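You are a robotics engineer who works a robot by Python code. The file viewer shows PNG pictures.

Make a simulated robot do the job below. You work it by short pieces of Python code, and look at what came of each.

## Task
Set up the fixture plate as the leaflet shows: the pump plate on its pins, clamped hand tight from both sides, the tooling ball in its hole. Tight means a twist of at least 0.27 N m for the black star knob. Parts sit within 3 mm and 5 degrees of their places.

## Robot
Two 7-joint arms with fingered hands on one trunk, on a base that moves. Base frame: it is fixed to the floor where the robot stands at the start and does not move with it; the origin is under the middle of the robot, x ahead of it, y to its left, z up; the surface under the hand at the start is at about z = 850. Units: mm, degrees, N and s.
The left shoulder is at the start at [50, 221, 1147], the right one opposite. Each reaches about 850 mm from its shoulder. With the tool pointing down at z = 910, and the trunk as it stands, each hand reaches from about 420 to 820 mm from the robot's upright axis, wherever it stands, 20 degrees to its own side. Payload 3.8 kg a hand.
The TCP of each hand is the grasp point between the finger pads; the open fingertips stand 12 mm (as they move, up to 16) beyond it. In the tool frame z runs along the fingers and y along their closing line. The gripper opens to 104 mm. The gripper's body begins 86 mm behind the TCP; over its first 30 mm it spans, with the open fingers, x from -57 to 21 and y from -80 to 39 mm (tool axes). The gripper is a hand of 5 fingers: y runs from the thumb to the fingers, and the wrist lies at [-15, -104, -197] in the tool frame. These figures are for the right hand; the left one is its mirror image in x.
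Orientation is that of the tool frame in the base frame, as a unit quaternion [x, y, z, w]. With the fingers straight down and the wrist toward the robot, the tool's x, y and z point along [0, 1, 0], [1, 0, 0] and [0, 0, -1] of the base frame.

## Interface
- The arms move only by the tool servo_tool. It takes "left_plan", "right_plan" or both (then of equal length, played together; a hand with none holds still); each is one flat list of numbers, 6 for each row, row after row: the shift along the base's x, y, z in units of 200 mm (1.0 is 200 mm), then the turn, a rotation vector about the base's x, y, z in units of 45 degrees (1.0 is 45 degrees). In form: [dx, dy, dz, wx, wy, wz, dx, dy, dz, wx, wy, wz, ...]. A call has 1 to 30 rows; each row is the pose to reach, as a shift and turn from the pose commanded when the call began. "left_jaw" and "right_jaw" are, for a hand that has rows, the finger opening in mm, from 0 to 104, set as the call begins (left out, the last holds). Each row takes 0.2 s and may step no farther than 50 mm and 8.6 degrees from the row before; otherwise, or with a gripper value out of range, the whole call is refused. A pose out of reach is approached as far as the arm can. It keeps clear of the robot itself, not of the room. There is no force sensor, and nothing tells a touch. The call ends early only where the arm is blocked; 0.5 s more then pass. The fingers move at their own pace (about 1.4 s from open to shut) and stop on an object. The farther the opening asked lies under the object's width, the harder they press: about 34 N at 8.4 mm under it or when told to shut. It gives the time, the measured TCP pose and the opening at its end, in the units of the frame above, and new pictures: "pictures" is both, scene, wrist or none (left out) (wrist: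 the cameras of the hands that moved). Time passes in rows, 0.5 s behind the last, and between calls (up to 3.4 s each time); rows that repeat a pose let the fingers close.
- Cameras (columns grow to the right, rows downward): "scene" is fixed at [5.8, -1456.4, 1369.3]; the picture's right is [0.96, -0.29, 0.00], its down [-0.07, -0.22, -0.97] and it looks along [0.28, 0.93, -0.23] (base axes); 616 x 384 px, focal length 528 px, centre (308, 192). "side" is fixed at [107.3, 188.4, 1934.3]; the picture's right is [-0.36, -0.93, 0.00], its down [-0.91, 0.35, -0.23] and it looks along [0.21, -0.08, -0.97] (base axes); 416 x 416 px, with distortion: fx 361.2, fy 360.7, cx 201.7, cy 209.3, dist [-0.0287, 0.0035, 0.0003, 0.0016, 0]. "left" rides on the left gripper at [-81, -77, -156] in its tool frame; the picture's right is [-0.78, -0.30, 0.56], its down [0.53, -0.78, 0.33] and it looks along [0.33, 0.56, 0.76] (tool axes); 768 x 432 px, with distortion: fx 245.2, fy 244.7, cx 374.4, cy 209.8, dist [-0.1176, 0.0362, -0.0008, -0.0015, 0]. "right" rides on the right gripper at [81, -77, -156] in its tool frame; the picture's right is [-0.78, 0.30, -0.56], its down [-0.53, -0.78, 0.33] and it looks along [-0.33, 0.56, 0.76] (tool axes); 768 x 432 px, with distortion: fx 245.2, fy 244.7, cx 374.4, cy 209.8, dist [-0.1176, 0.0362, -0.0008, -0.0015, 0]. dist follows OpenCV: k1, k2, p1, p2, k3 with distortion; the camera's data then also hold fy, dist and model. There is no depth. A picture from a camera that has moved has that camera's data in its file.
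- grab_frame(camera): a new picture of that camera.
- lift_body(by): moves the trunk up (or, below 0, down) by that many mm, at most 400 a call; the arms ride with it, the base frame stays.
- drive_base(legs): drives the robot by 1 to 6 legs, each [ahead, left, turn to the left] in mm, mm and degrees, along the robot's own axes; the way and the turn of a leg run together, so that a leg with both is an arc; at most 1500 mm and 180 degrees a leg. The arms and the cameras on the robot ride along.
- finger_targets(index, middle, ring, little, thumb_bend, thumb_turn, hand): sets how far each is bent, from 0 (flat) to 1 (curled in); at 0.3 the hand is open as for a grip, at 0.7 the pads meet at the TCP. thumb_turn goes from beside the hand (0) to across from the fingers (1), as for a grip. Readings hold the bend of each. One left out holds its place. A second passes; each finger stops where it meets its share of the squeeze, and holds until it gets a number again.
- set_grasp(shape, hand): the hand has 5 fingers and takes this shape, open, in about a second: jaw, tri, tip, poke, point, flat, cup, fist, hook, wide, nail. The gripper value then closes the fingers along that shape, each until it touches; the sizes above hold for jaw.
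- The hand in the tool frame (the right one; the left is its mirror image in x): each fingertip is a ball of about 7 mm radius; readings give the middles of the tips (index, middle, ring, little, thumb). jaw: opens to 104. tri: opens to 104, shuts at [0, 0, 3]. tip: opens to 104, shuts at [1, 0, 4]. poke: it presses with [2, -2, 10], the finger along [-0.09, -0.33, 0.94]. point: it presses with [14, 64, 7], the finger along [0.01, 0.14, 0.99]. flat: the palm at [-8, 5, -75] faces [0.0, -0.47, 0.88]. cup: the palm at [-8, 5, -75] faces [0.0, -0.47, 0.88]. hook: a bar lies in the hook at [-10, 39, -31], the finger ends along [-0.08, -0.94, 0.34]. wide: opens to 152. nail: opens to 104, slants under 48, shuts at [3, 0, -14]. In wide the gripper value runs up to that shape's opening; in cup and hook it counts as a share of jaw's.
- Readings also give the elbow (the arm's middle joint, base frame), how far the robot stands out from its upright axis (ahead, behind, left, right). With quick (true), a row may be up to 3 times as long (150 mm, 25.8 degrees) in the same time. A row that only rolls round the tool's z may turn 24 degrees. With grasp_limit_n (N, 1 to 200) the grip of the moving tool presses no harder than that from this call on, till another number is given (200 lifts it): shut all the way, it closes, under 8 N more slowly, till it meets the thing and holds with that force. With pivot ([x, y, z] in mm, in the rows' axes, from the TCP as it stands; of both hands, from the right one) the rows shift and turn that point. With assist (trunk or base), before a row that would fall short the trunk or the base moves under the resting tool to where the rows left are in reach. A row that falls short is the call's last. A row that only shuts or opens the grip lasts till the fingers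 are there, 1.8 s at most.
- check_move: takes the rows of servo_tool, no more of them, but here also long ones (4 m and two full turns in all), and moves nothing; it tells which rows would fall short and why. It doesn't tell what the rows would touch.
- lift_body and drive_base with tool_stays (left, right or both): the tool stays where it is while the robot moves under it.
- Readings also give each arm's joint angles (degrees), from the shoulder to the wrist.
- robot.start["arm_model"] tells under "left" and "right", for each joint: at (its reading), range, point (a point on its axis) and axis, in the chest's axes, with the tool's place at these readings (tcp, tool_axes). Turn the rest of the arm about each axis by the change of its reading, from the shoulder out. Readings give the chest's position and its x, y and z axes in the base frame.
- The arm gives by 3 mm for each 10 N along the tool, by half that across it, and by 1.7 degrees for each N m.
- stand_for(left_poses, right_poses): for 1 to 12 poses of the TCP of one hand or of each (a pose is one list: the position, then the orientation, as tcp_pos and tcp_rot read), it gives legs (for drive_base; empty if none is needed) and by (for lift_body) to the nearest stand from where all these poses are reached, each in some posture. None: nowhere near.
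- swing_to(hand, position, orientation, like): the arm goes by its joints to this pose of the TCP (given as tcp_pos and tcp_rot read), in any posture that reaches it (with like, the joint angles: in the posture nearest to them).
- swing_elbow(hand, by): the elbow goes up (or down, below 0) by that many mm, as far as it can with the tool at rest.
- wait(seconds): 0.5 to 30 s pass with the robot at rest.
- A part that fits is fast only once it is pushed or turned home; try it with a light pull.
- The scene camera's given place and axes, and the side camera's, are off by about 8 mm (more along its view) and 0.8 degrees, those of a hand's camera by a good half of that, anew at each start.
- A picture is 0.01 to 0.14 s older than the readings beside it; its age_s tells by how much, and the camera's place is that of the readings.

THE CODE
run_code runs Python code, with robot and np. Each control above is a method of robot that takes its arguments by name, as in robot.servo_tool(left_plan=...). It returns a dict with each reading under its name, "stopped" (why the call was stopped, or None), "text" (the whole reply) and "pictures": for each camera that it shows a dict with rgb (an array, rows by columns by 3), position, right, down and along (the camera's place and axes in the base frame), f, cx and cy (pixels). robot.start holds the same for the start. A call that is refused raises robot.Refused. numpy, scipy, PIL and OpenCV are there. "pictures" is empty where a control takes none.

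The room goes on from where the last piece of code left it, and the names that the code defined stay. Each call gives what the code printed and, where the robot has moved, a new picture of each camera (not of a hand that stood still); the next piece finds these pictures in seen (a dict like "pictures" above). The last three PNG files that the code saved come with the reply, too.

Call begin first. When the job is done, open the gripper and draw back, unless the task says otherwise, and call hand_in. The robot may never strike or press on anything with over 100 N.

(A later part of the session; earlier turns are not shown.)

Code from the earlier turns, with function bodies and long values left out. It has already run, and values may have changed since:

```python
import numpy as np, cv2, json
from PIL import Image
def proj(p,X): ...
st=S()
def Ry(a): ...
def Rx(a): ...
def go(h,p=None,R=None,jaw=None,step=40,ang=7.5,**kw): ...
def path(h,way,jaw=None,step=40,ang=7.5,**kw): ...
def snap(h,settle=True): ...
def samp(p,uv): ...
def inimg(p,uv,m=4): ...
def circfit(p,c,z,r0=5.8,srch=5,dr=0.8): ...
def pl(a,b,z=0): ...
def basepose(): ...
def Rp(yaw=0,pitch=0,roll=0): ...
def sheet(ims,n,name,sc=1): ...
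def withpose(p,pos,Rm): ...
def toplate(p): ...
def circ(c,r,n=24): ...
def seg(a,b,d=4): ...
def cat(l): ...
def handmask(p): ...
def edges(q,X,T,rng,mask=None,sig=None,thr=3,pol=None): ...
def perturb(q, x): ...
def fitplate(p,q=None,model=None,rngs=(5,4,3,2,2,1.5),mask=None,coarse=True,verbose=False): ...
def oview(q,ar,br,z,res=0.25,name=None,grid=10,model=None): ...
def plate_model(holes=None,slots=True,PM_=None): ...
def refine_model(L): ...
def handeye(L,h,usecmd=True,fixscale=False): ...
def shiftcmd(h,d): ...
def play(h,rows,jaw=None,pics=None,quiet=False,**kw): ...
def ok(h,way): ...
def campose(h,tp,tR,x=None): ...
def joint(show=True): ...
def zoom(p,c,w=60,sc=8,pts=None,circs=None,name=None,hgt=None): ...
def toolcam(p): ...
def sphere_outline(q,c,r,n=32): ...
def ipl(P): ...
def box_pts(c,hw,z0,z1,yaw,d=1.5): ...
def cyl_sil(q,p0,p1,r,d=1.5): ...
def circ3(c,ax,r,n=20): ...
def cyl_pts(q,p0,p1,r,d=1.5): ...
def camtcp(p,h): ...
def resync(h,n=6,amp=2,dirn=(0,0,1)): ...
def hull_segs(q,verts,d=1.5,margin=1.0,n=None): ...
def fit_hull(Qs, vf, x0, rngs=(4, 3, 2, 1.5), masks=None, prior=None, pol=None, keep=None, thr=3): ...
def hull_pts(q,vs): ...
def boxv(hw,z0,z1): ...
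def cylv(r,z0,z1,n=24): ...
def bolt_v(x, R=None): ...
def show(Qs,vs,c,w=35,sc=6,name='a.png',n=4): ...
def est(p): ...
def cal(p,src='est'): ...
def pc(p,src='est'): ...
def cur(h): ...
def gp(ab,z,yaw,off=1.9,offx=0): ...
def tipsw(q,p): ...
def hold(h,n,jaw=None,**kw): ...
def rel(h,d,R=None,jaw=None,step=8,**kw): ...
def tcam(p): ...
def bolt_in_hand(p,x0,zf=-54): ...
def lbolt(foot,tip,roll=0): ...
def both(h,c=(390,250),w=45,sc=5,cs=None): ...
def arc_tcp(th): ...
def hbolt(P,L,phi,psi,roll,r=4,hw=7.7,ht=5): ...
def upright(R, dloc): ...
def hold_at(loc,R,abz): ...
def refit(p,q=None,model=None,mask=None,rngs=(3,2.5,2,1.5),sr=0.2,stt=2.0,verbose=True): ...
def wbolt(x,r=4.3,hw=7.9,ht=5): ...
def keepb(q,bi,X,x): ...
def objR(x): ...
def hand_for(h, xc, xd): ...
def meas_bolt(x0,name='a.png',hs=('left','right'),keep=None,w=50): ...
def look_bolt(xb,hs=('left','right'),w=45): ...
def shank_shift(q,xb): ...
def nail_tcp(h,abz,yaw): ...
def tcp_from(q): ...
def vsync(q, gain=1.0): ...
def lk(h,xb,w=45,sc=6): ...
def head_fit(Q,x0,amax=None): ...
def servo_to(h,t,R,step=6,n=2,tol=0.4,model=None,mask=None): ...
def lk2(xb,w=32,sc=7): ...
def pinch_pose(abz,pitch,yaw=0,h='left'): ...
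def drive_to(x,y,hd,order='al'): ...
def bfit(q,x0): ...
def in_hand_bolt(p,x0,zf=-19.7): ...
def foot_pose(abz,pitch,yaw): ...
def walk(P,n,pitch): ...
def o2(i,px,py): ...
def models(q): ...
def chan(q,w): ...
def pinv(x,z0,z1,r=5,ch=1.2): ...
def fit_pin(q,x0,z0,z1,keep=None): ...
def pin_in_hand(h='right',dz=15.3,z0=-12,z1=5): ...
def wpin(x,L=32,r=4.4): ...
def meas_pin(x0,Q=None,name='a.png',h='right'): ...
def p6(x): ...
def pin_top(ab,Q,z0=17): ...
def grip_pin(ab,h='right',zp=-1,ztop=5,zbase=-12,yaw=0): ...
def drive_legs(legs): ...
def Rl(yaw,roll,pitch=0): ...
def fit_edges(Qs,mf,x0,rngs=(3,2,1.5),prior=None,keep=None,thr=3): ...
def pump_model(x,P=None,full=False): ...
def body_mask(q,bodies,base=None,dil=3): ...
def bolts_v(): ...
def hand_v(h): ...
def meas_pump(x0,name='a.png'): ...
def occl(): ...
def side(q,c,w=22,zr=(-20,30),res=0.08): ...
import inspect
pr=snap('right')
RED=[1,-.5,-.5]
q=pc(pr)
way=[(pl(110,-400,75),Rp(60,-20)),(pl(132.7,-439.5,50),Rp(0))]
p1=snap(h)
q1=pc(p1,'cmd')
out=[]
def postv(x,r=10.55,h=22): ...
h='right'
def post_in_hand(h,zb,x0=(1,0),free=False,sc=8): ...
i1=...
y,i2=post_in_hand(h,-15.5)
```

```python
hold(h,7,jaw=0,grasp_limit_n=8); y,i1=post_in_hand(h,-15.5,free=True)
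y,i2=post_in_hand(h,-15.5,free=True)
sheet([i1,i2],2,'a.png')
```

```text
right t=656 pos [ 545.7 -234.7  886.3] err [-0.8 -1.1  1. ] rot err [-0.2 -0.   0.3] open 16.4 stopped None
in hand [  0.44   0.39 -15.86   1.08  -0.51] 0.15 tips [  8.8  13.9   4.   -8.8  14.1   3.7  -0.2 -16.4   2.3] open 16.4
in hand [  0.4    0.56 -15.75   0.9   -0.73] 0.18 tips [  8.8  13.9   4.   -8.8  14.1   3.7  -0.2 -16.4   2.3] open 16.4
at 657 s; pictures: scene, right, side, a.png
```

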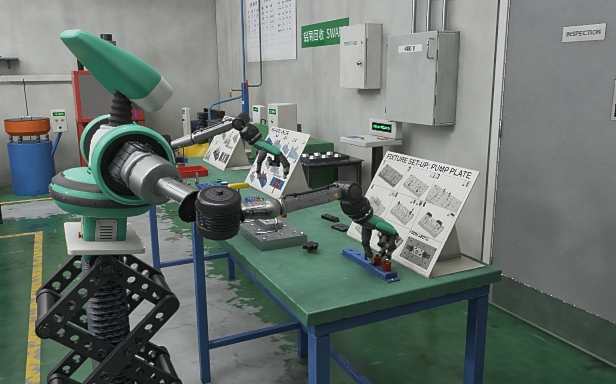

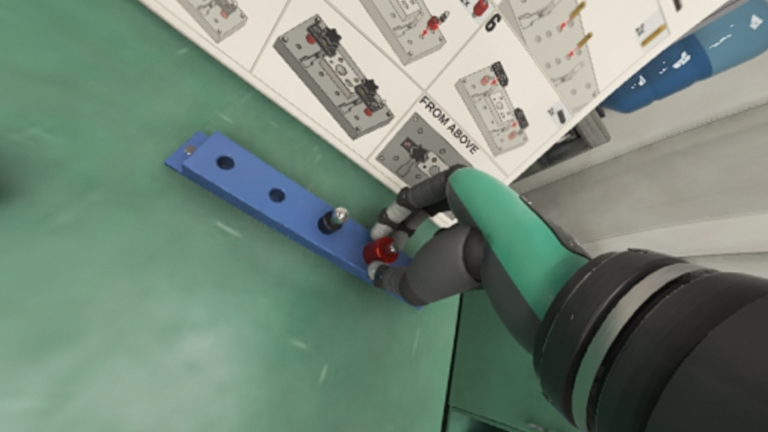

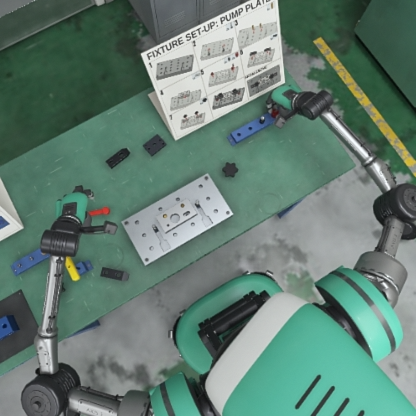

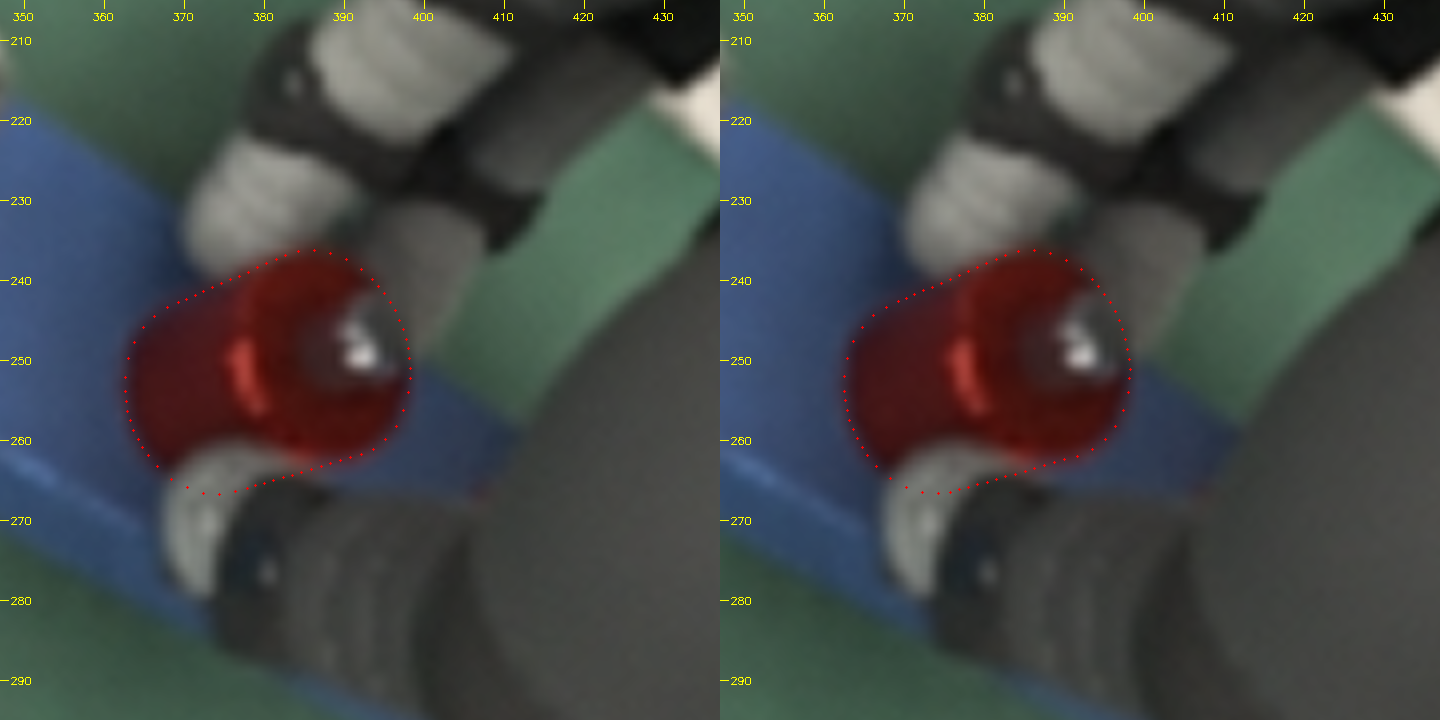

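```python
rel(h,[0,0,6],step=2); y,i1=post_in_hand(h,-15.5,x0=y[:2],free=True,sc=6)
if abs(y[2]+15.7)>2.5: raise RuntimeError('slipped')
rel(h,[0,0,12],step=3); y,i2=post_in_hand(h,-15.5,x0=y[:2],free=True,sc=6)
rel(h,[0,0,25],step=6); y,i3=post_in_hand(h,-15.5,x0=y[:2],free=True,sc=6)
sheet([i1,i2,i3],3,'a.png')
```

```text
right t=658 pos [ 548.1 -234.9  890.3] err [ 1.6 -1.3 -1. ] rot err [-0.2 -0.   0.3] open 16.5 stopped None
in hand [ -0.34   1.46 -15.17   0.67  -0.76] 0.13 tips [  8.8  13.9   4.   -8.7  12.9   4.4   0.6 -16.9   3.1] open 15.4
right t=660 pos [ 546.3 -234.1  903.3] err [-0.2 -0.5  0. ] rot err [-0.2 -0.   0.3] open 15.8 stopped None
in hand [ -0.36   1.17 -15.39   1.69  -1.23] 0.18 tips [  8.8  13.9   4.   -8.7  12.9   4.4  -1.  -16.6   2.5] open 15.8
right t=662 pos [ 548.4 -234.6  929.9] err [ 1.9 -1.   1.6] rot err [-0.2 -0.   0.3] open 15.8 stopped None
in hand [ -0.2    0.98 -15.93   1.84  -0.68] 0.17 tips [  8.8  13.9   4.   -8.7  12.9   4.4  -1.  -16.6   2.5] open 15.8
at 662 s; pictures: scene, right, side, a.png
```

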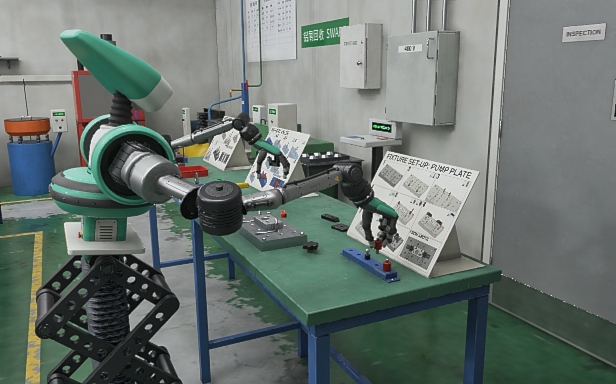

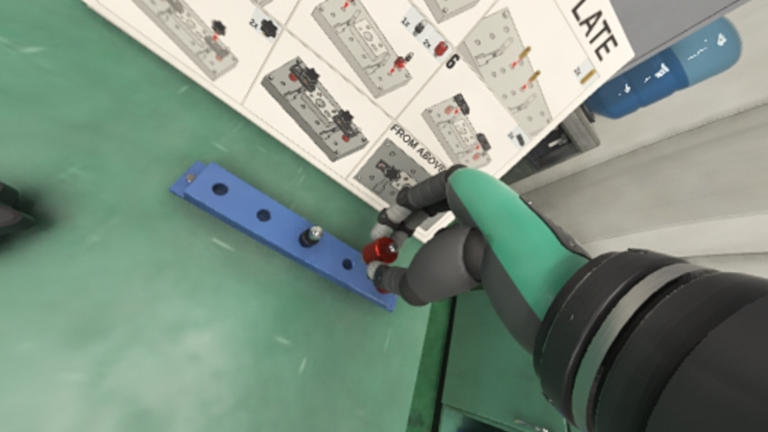

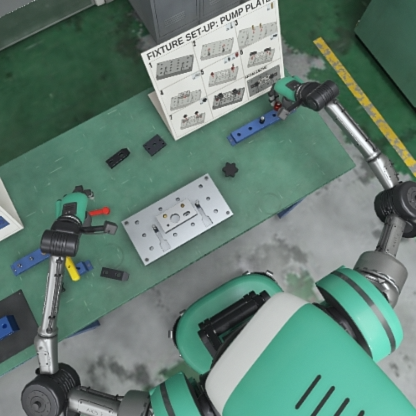

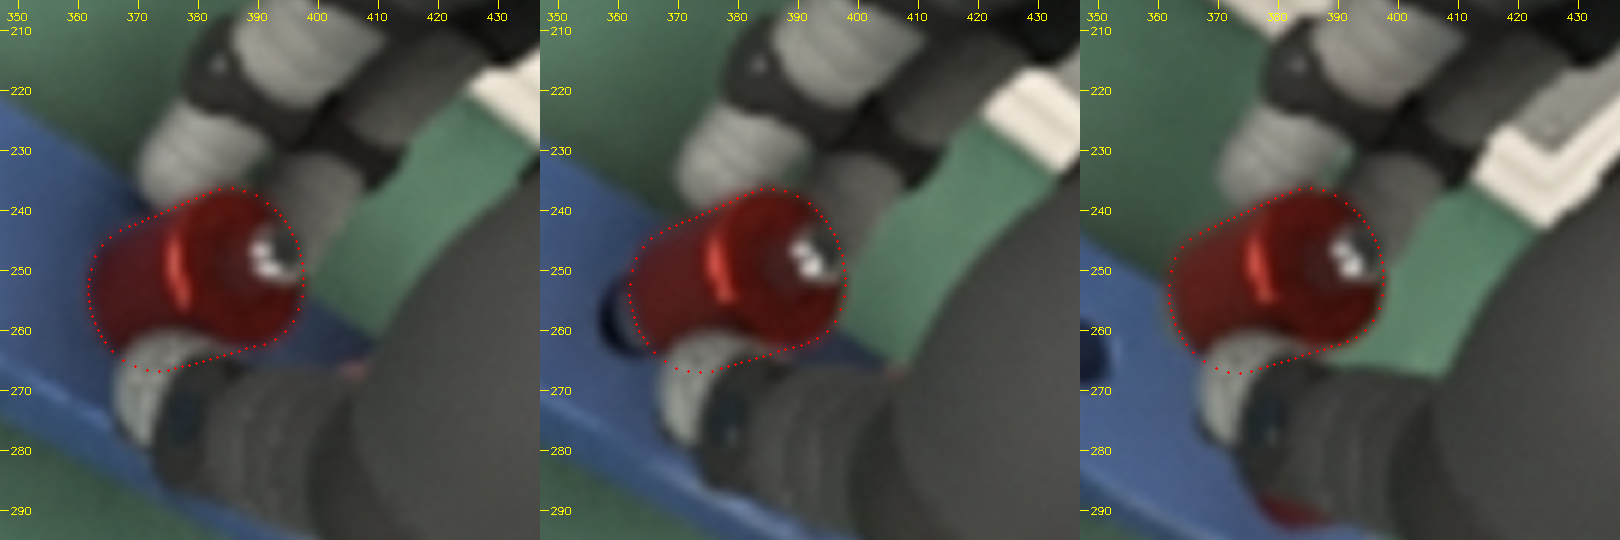

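```python
for t,R in [((135,90,50),Rp(-70,0,-25)),((135,-20,50),Rp(-70,0,-25)),((135,-60,45),Rp(-75,0,-30))]:
    c,M=campose('left',pl(*t),R); print(ipl(c))
way=[(pl(100,-400,85),Rp(0)),(pl(0,-111,80),Rp(0))]
print(ok('right',way)); path('right',way,step=25)
go('right',pl(0.3,-111,42),Rp(0),step=10,quiet=True); resync('right',4,1.5)
way=[(pl(135,100,100),Rp(-50,0,-10)),(pl(145,-10,60),Rp(-70,0,-25))]
print(ok('left',way))
```

```text
[ 36.06 195.66 170.42]
[ 36.06  85.66 170.42]
[ 40.35  63.08 151.52]
True
right t=666 pos [360.8  70.5 963.1] err [0.3 2.4 1.3] rot err [-0.3 -0.   0.3] open 15.6 stopped None
resync right [ 0.24  0.76  0.74 -0.18 -0.02  0.36] sd [0.62 0.79 0.57 0.03 0.02 0.05]
True
at 670 s; pictures: scene, right, side
```

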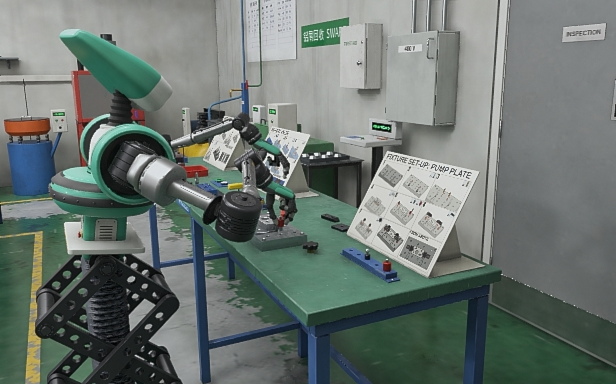

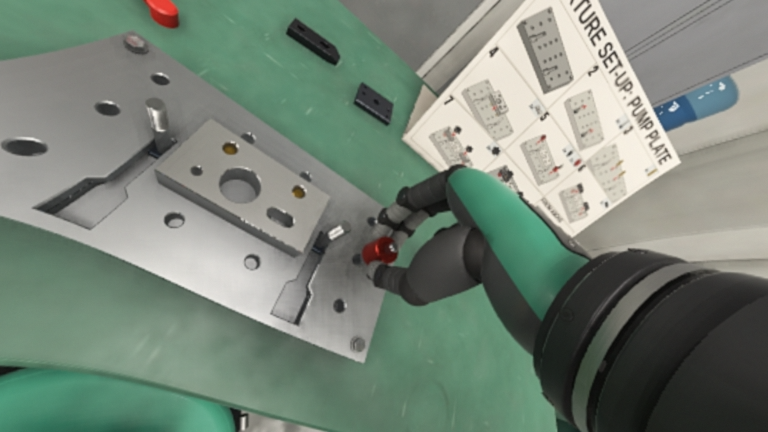

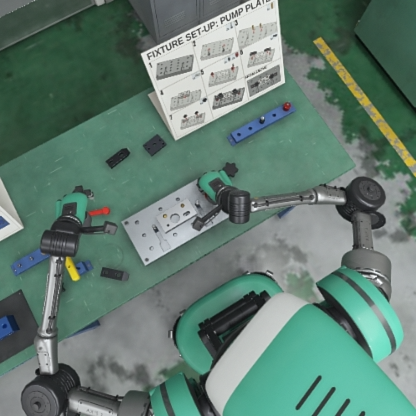

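```python
path('left',way,jaw=20)
def qfit(h,settle=True,extra=[]):
    p=snap(h,settle); q0=pc(p); o='left' if h=='right' else 'right'
    m=body_mask(q0,occl()+extra+([hand_v(o)] if True else []))
    return refit(p,mask=m,verbose=False)
def meas_post(x0,h='right',name='a.png',Q=None,extra=[]):
    o='left' if h=='right' else 'right'
    ex=[postv(x0)[0]]+extra
    Q=Q or [qfit(h,True,ex),qfit(o,False,ex)]
    C=[chan(q,RED) for q in Q]
    x,res=fit_hull(C,lambda x:postv(x),np.array(x0[:5],float),rngs=(3,2,1.5),pol=-1,prior=[.02,.02,.02,.1,.1],thr=8)
    print('post',x,round(res,2),'stem end',x[:3]+objR(np.r_[x[:3],0,x[3:5]]).apply([0,0,-13]),'tcp',tcp_from(Q[0])[0],'cmd',cur(h),'open',st.last[h+'_opening'],[q['dx'].round(1) for q in Q])
    ims=[zoom(q,proj(q,x[:3]+[0,0,0]),40,8,[proj(q,plate_model()[0]),hull_pts(q,postv(x)[0])]) for q in Q]
    if name: sheet(ims,2,name)
    return x,Q,ims
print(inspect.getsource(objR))
x,Q,ims=meas_post([0,-110,26.5,1.5,-1])
Image.fromarray(Q[1]['rgb']).save('b.png')
```

```text
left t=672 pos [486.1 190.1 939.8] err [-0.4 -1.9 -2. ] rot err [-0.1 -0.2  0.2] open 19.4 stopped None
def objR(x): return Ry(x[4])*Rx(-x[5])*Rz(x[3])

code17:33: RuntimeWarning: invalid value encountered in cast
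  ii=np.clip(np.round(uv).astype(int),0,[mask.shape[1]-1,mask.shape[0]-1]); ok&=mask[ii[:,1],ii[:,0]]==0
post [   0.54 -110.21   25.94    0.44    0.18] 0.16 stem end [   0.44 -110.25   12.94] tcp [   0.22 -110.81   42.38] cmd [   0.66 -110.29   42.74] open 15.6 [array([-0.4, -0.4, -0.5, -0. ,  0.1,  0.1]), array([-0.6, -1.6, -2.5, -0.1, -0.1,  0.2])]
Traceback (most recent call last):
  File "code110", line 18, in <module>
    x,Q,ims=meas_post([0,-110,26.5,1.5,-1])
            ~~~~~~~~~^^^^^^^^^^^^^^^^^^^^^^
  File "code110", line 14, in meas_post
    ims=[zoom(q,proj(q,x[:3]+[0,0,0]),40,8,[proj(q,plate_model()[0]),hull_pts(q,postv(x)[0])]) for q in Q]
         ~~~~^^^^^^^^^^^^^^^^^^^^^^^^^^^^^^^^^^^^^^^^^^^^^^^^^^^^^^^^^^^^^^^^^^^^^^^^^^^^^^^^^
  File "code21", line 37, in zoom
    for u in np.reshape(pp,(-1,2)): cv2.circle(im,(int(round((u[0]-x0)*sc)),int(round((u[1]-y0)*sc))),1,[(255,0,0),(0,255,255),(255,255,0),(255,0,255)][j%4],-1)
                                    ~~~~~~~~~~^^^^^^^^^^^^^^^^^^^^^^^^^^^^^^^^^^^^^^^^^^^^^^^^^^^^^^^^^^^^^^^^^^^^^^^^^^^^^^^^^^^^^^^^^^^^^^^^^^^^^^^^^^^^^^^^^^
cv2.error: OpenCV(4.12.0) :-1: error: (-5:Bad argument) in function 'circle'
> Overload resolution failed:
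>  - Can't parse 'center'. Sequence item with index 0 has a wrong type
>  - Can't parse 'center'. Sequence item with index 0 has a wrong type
at 672 s; pictures: scene, left, side
```

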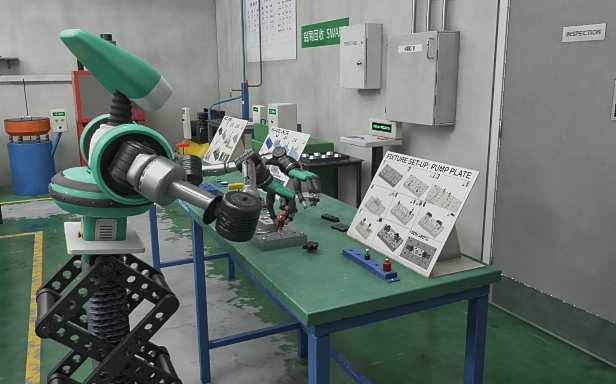

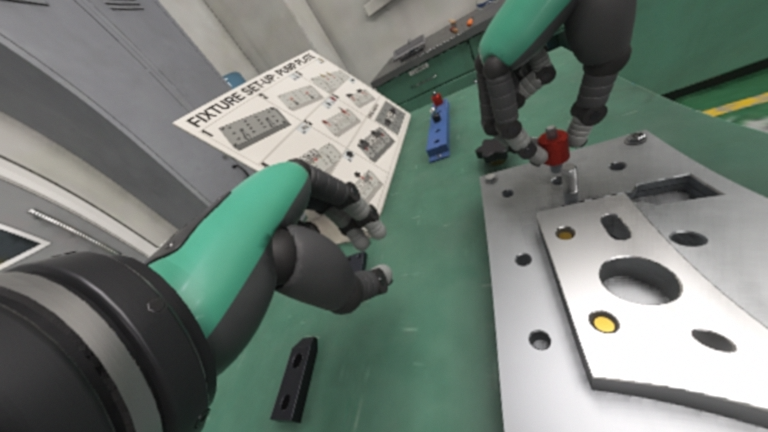

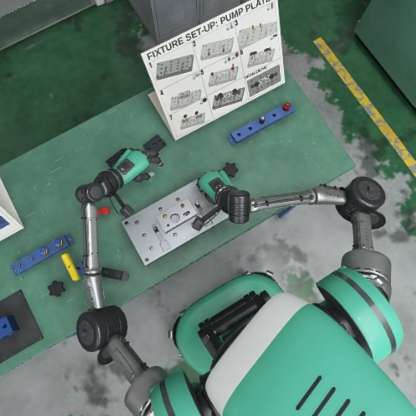

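```python
def pp(q,X):
    X=np.reshape(X,(-1,3)); d=(X-q['position'])@np.array(q['along']); u=proj(q,X); k=(d>30)&np.isfinite(u).all(1)&(np.abs(u)<2000).all(1); return u[k]
def meas_post(x0,h='right',name='a.png',Q=None,extra=[]):
    o='left' if h=='right' else 'right'
    ex=[postv(x0)[0]]+extra
    Q=Q or [qfit(h,True,ex),qfit(o,False,ex)]
    C=[chan(q,RED) for q in Q]
    x,res=fit_hull(C,lambda x:postv(x),np.array(x0[:5],float),rngs=(3,2,1.5),pol=-1,prior=[.02,.02,.02,.1,.1],thr=8)
    print('post',x,round(res,2),'stem end',x[:3]+objR(np.r_[x[:3],0,x[3:5]]).apply([0,0,-13]),'tcp',tcp_from(Q[0])[0],'cmd',cur(h),'open',st.last[h+'_opening'])
    ims=[zoom(q,proj(q,x[:3]+[0,0,0]),35,10,[pp(q,plate_model()[0]),hull_pts(q,postv(x)[0])]) for q in Q]
    if name: sheet(ims,2,name)
    return x,Q,ims
rel('right',[-0.4,0.25,-10.5],step=4)
x,Q,ims=meas_post([0,-110,15.5,.5,0])
```

```text
right t=673 pos [359.1  67.9 912.3] err [-1.5 -1.2 -1.7] rot err [ 0.  0. -0.] open 15.6 stopped None
post [  -0.06 -110.97   14.18    0.47    0.54] 0.15 stem end [  -0.17 -111.09    1.18] tcp [  -0.4  -111.5    30.85] cmd [   0.26 -110.04   32.24] open 15.6
at 674 s; pictures: scene, right, side, a.png
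```

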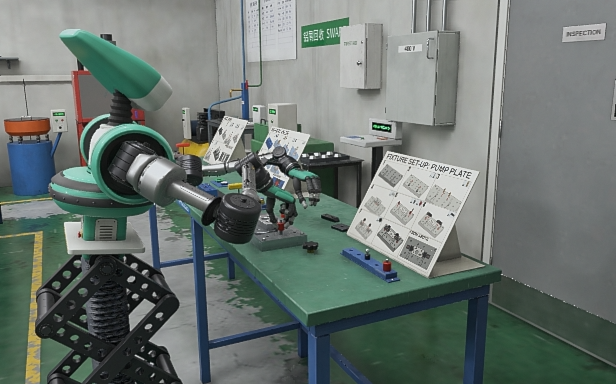

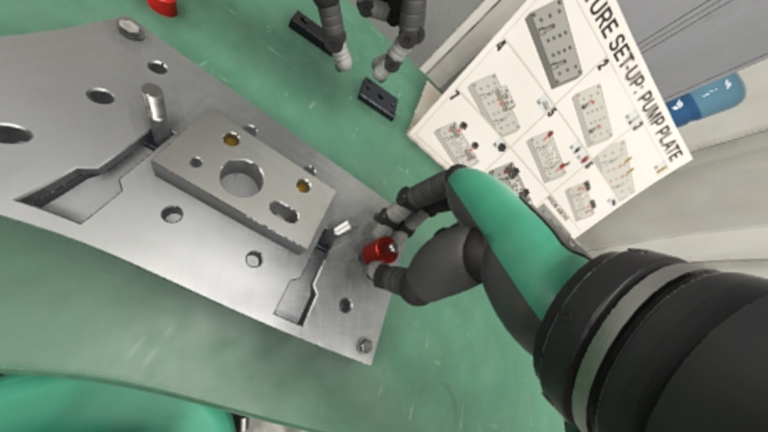

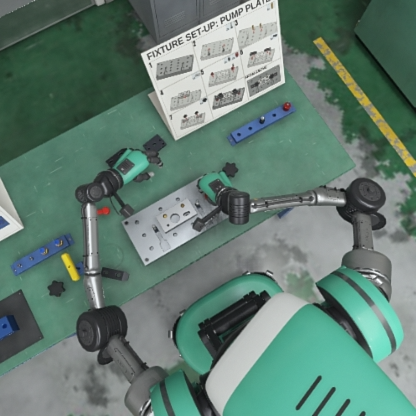

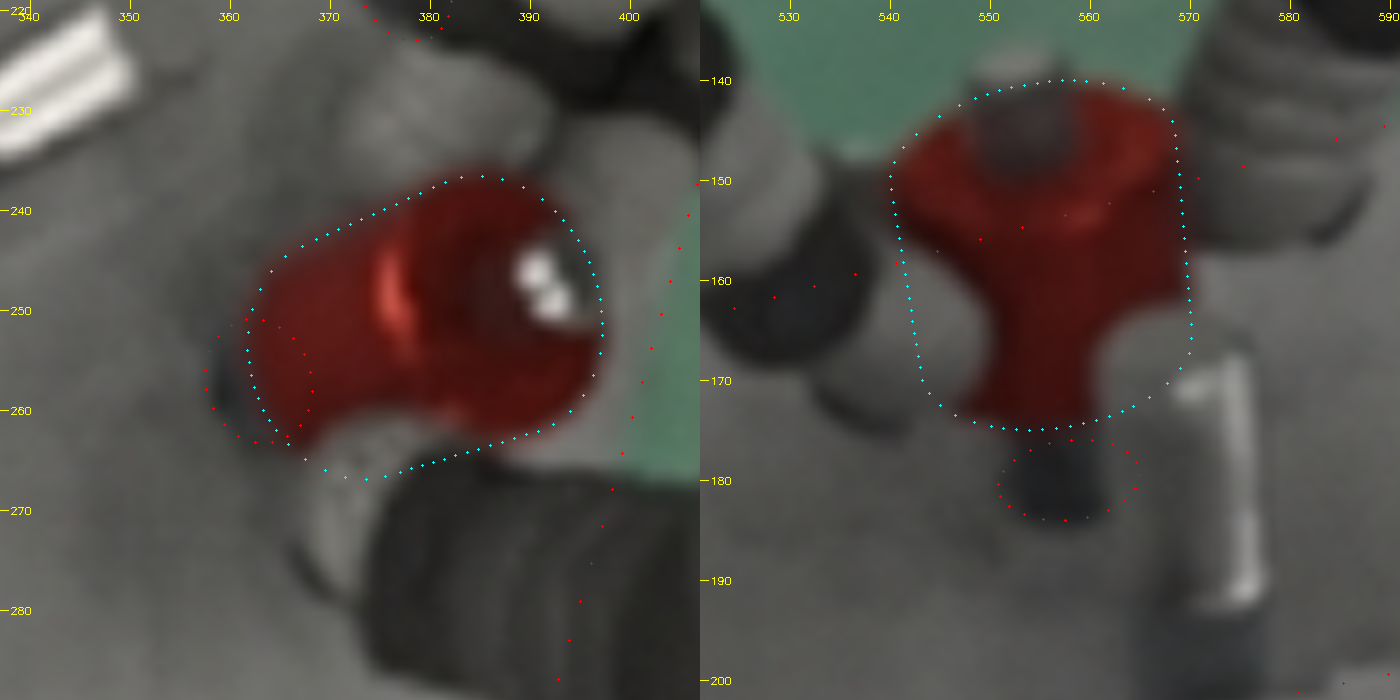

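```python
rel('right',[0.1,1.0,0],step=4)
x,Q,ims=meas_post([0,-110,14.2,.5,0],name=None)
e=np.array([0,-110])-x[:2]
rel('right',[e[0]*.8,e[1]*.8,-5],step=1.3)
x,Q,ims=meas_post([0,-110,9.5,.5,0])
```

```text
right t=674 pos [360.1  66.9 913.2] err [-0.4 -3.2 -0.8] rot err [0.  0.  0.1] open 15.6 stopped None
post [   0.67 -109.8    14.91    0.59    0.33] 0.19 stem end [   0.54 -109.87    1.91] tcp [   0.41 -110.46   31.59] cmd [   0.36 -109.04   32.24] open 15.6
right t=676 pos [357.9  67.6 908.3] err [-2.1 -2.2 -0.7] rot err [ 0.  0. -0.] open 15.4 stopped None
post [  -0.39 -110.42    8.96   -2.25    2.16] 0.17 stem end [   0.12 -110.91   -4.02] tcp [  -1.38 -110.69   26.1 ] cmd [  -0.18 -109.2    27.24] open 14.2
at 677 s; pictures: scene, right, side, a.png
```

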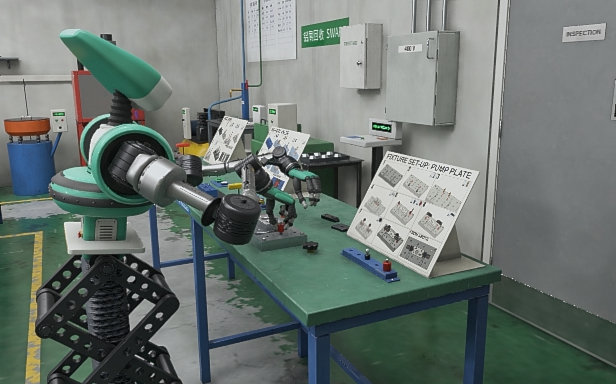

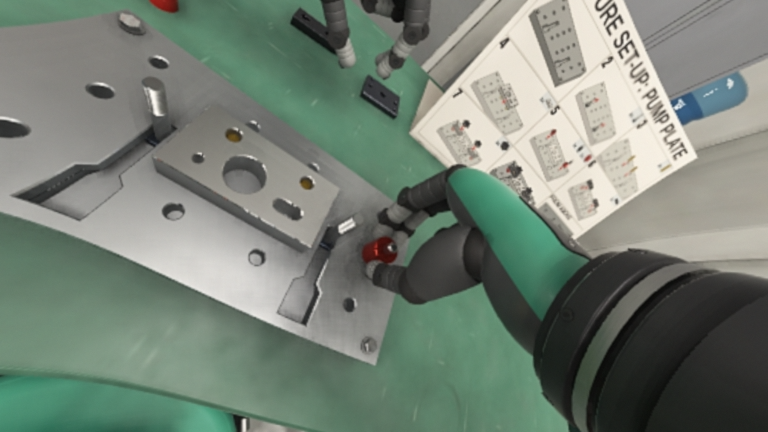

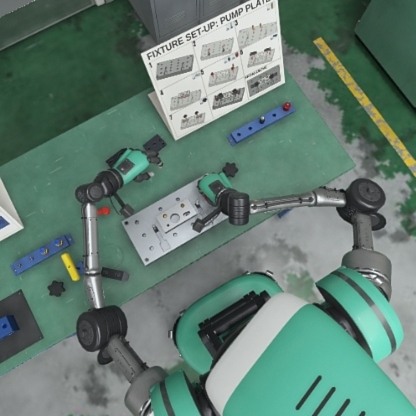

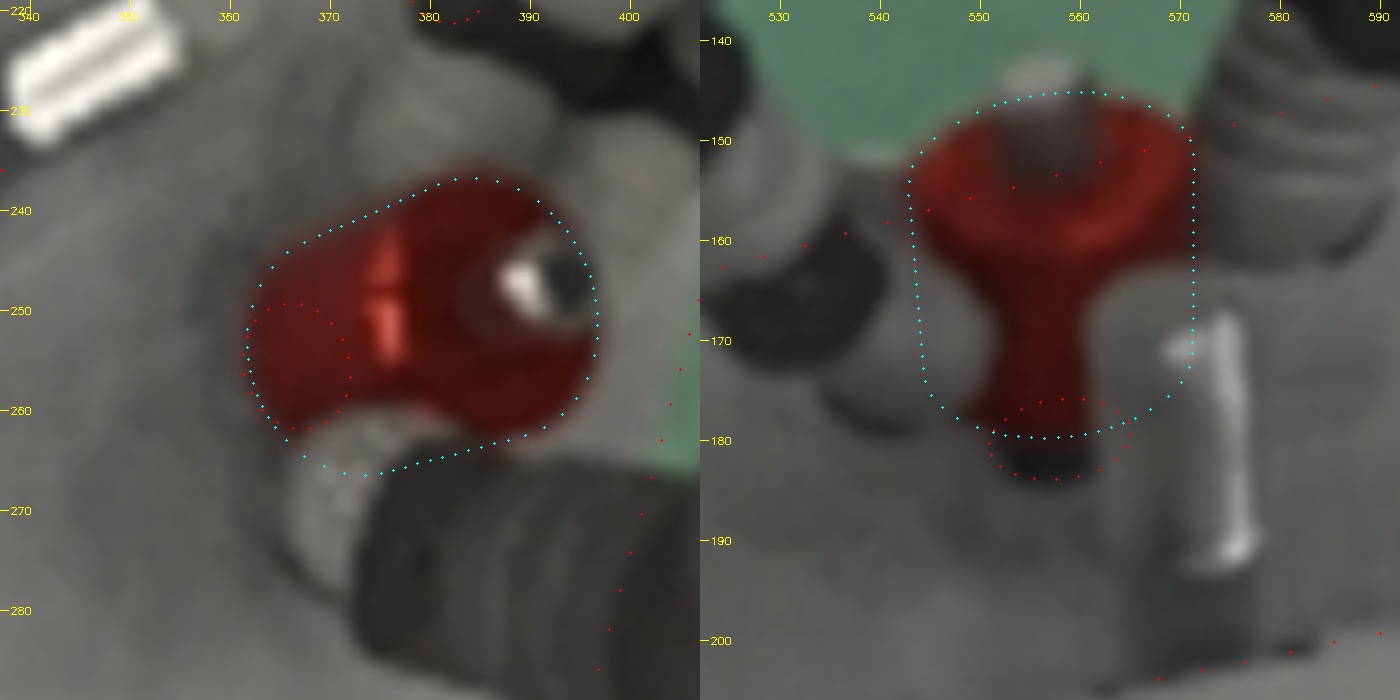

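```python
rel('right',[0.9,0,-4],step=1.3)
x,Q,ims1=meas_post([0,-110,5,-1,1],name=None)
rel('right',[0,0,-x[2]+0.3],step=1.3)
x,Q,ims=meas_post([0,-110,0.5,-1,1],name=None)
sheet(ims1+ims,2,'a.png',0.8)
```

```text
right t=678 pos [359.6  68.5 904.4] err [-1.3 -1.5 -0.6] rot err [ 0.  0. -0.] open 14.2 stopped None
post [   0.7  -111.05    5.09   -1.33   -0.08] 0.2 stem end [   1.   -111.03   -7.91] tcp [  -0.16 -110.72   22.58] cmd [   0.72 -109.2    23.24] open 14.1
right t=680 pos [360.3  68.9 899. ] err [-0.6 -1.1 -1.2] rot err [-0.1 -0.  -0. ] open 14.2 stopped None
post [   0.86 -110.2     1.09   -0.47    2.44] 0.17 stem end [   0.96 -110.75  -11.9 ] tcp [   0.15 -109.68   17.93] cmd [   0.72 -109.2    18.45] open 14.2
at 680 s; pictures: scene, right, side, a.png
```

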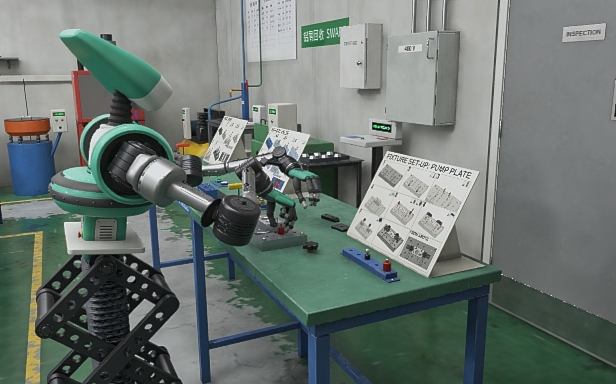

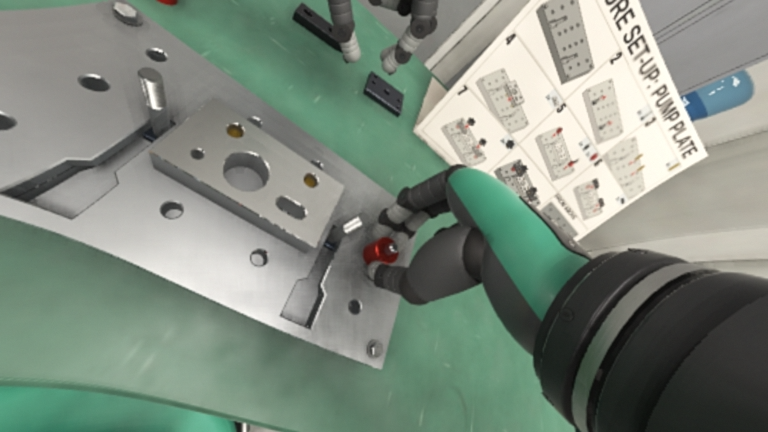

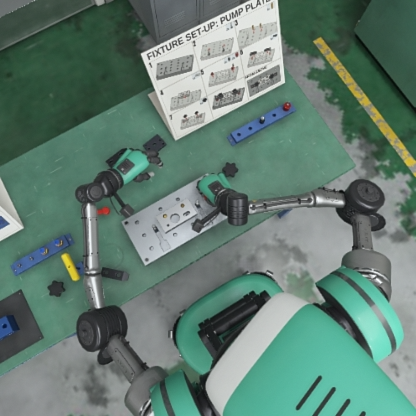

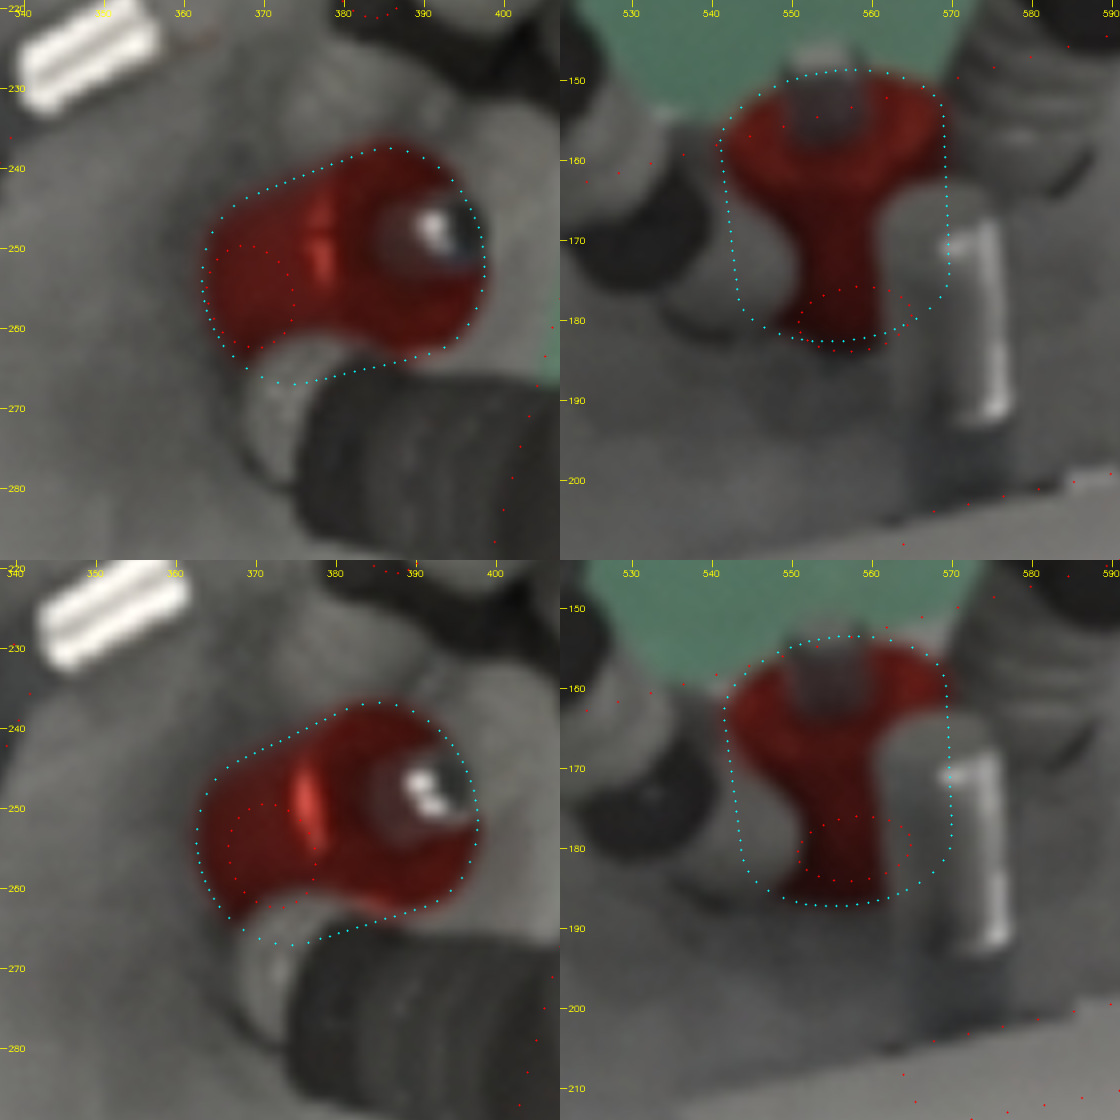

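```python
rel('right',[-0.4,0,-2.2],step=1.1)
x,Q,ims1=meas_post([0,-110,0,-1,1],name=None)
hold('right',5,jaw=40); rel('right',[0,0,20],step=6)
x,Q,ims=meas_post([0,-110,0,0,0],name=None)
sheet(ims1+ims,2,'a.png',0.8)
```

```text
right t=681 pos [359.6  67.7 898.8] err [-0.9 -2.2  0.8] rot err [-0.1 -0.  -0. ] open 14.2 stopped None
post [   0.44 -110.33   -0.17   -0.67    1.31] 0.16 stem end [   0.59 -110.63  -13.17] tcp [  -0.5  -109.9    16.38] cmd [   0.32 -109.2    16.25] open 14.3
right t=684 pos [358.2  69.7 898. ] err [-2.3 -0.2 -0. ] rot err [ 0.  0. -0.] open 39.2 stopped None
right t=685 pos [359.3  69.8 917.6] err [-1.2 -0.1 -0.4] rot err [ 0.  0. -0.] open 39.2 stopped None
post [   0.11 -110.1     0.02    0.14    0.55] 0.21 stem end [   0.08 -110.22  -12.98] tcp [  -0.65 -108.94   35.63] cmd [   0.32 -109.2    36.25] open 39.2
at 685 s; pictures: scene, right, side, a.png
```

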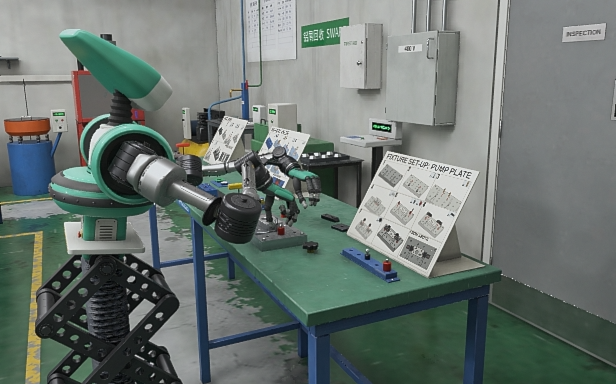

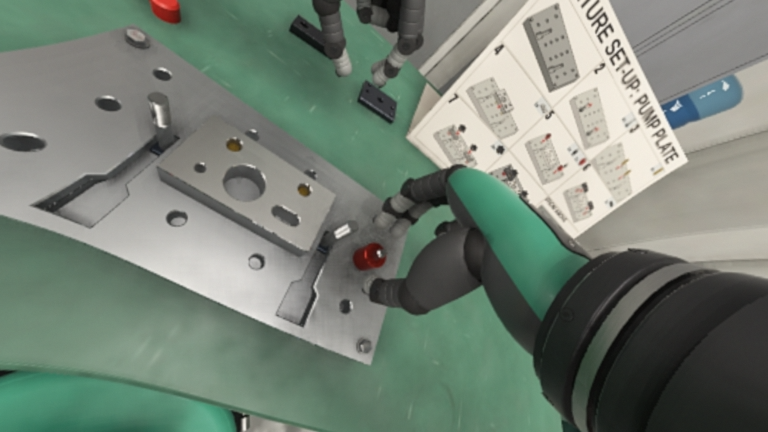

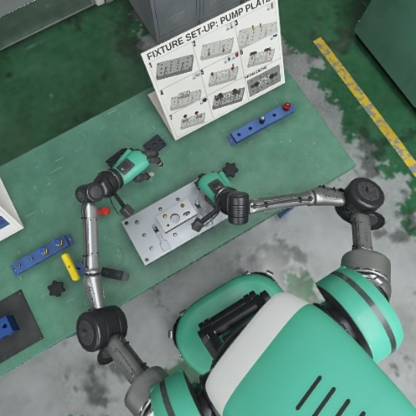

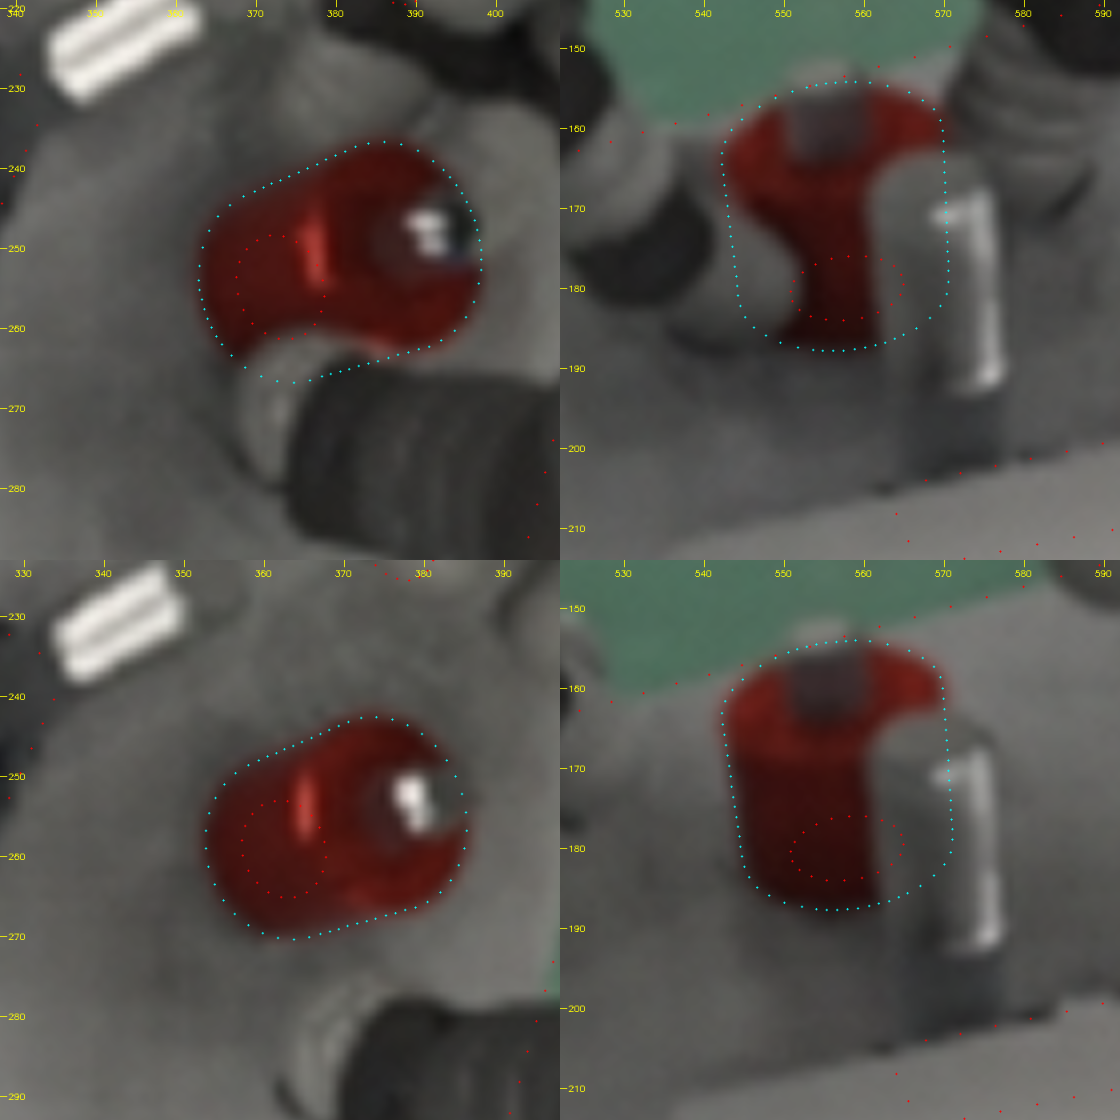

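```python
way=[(pl(150,20,100),Rp(-70,0,-25)),(pl(150,200,90),Rp(-70,0,-25))]
print(ok('left',way)); path('left',way)
h='right'
way=[(pl(0,-110,85),Rp(0)),(pl(100,-440,85),Rp(0)),(pl(132.8,-486,45),Rp(0))]
print(ok(h,way)); path(h,way,jaw=41)
go(h,pl(132.8,-486,25),Rp(0),step=10,quiet=True); resync(h,4,1.5)
y,i0=post_in_hand(h,-12-cur(h)[2])
e=y[:2]-np.array([0.2,0.6]); print(e)
if np.abs(e).max()>3: raise RuntimeError('off')
t=cur(h)+[e[0],e[1],0]; t[2]=3.8
go(h,pl(*t),Rp(0),step=5); resync(h,6,1.5); go(h,pl(*t),Rp(0),step=5)
y,i1=post_in_hand(h,-15.8)
for k in range(4):
    e=y[:2]-np.array([0.2,0.6])
    if np.abs(e).max()<0.5: break
    rel(h,[e[0]*.8,e[1]*.8,0],quiet=True); y,i1=post_in_hand(h,-15.8)
sheet([i0,i1],2,'a.png')
```

```text
True
left t=687 pos [452.9 400.3 969.9] err [-3.3  0.5 -1.9] rot err [-0.1 -0.2  0.2] open 19.4 stopped None
True
right t=690 pos [ 556.4 -285.8  924. ] err [ 2.1 -6.5 -2.8] rot err [-0.2  0.1 -0. ] open 39.6 stopped None
resync right [-0.19 -1.68 -0.72 -0.29 -0.02 -0.15] sd [0.93 0.91 0.74 0.04 0.03 0.02]
in hand [  2.32   1.47 -36.28] 0.17 tips [  9.4  28.4   4.3  -9.1  27.2   3.8  -0.1 -27.9   2.3] open 39.6
[2.12 0.87]
right t=695 pos [ 554.1 -279.4  884.6] err [-2.   0.4 -1. ] rot err [ 0.2 -0.1 -0.2] open 39.6 stopped None
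resync right [-0.35  0.53 -0.19  0.23 -0.12 -0.13] sd [0.75 0.52 0.81 0.05 0.05 0.05]
right t=699 pos [ 555.7 -280.3  887.2] err [-0.4 -0.5  1.6] rot err [ 0.2 -0.1 -0.2] open 39.6 stopped None
in hand [ -0.88   1.8  -15.8 ] 0.2 tips [  9.4  28.4   4.3  -9.1  27.2   3.8  -0.1 -27.9   2.3] open 39.6
in hand [  0.02   1.14 -15.8 ] 0.12 tips [  9.4  28.4   4.3  -9.1  27.2   3.8  -0.1 -27.9   2.3] open 39.6
in hand [  0.3  -0.2 -15.8] 0.16 tips [  9.4  28.4   4.3  -9.1  27.2   3.8  -0.1 -27.9   2.3] open 39.6
in hand [ -1.11   1.38 -15.8 ] 0.16 tips [  9.4  28.4   4.3  -9.1  27.2   3.8  -0.1 -27.9   2.3] open 39.6
in hand [  0.64   0.43 -15.8 ] 0.14 tips [  9.4  28.4   4.3  -9.1  27.2   3.8  -0.1 -27.9   2.3] open 39.6
at 703 s; pictures: scene, right, left, side, a.png
```

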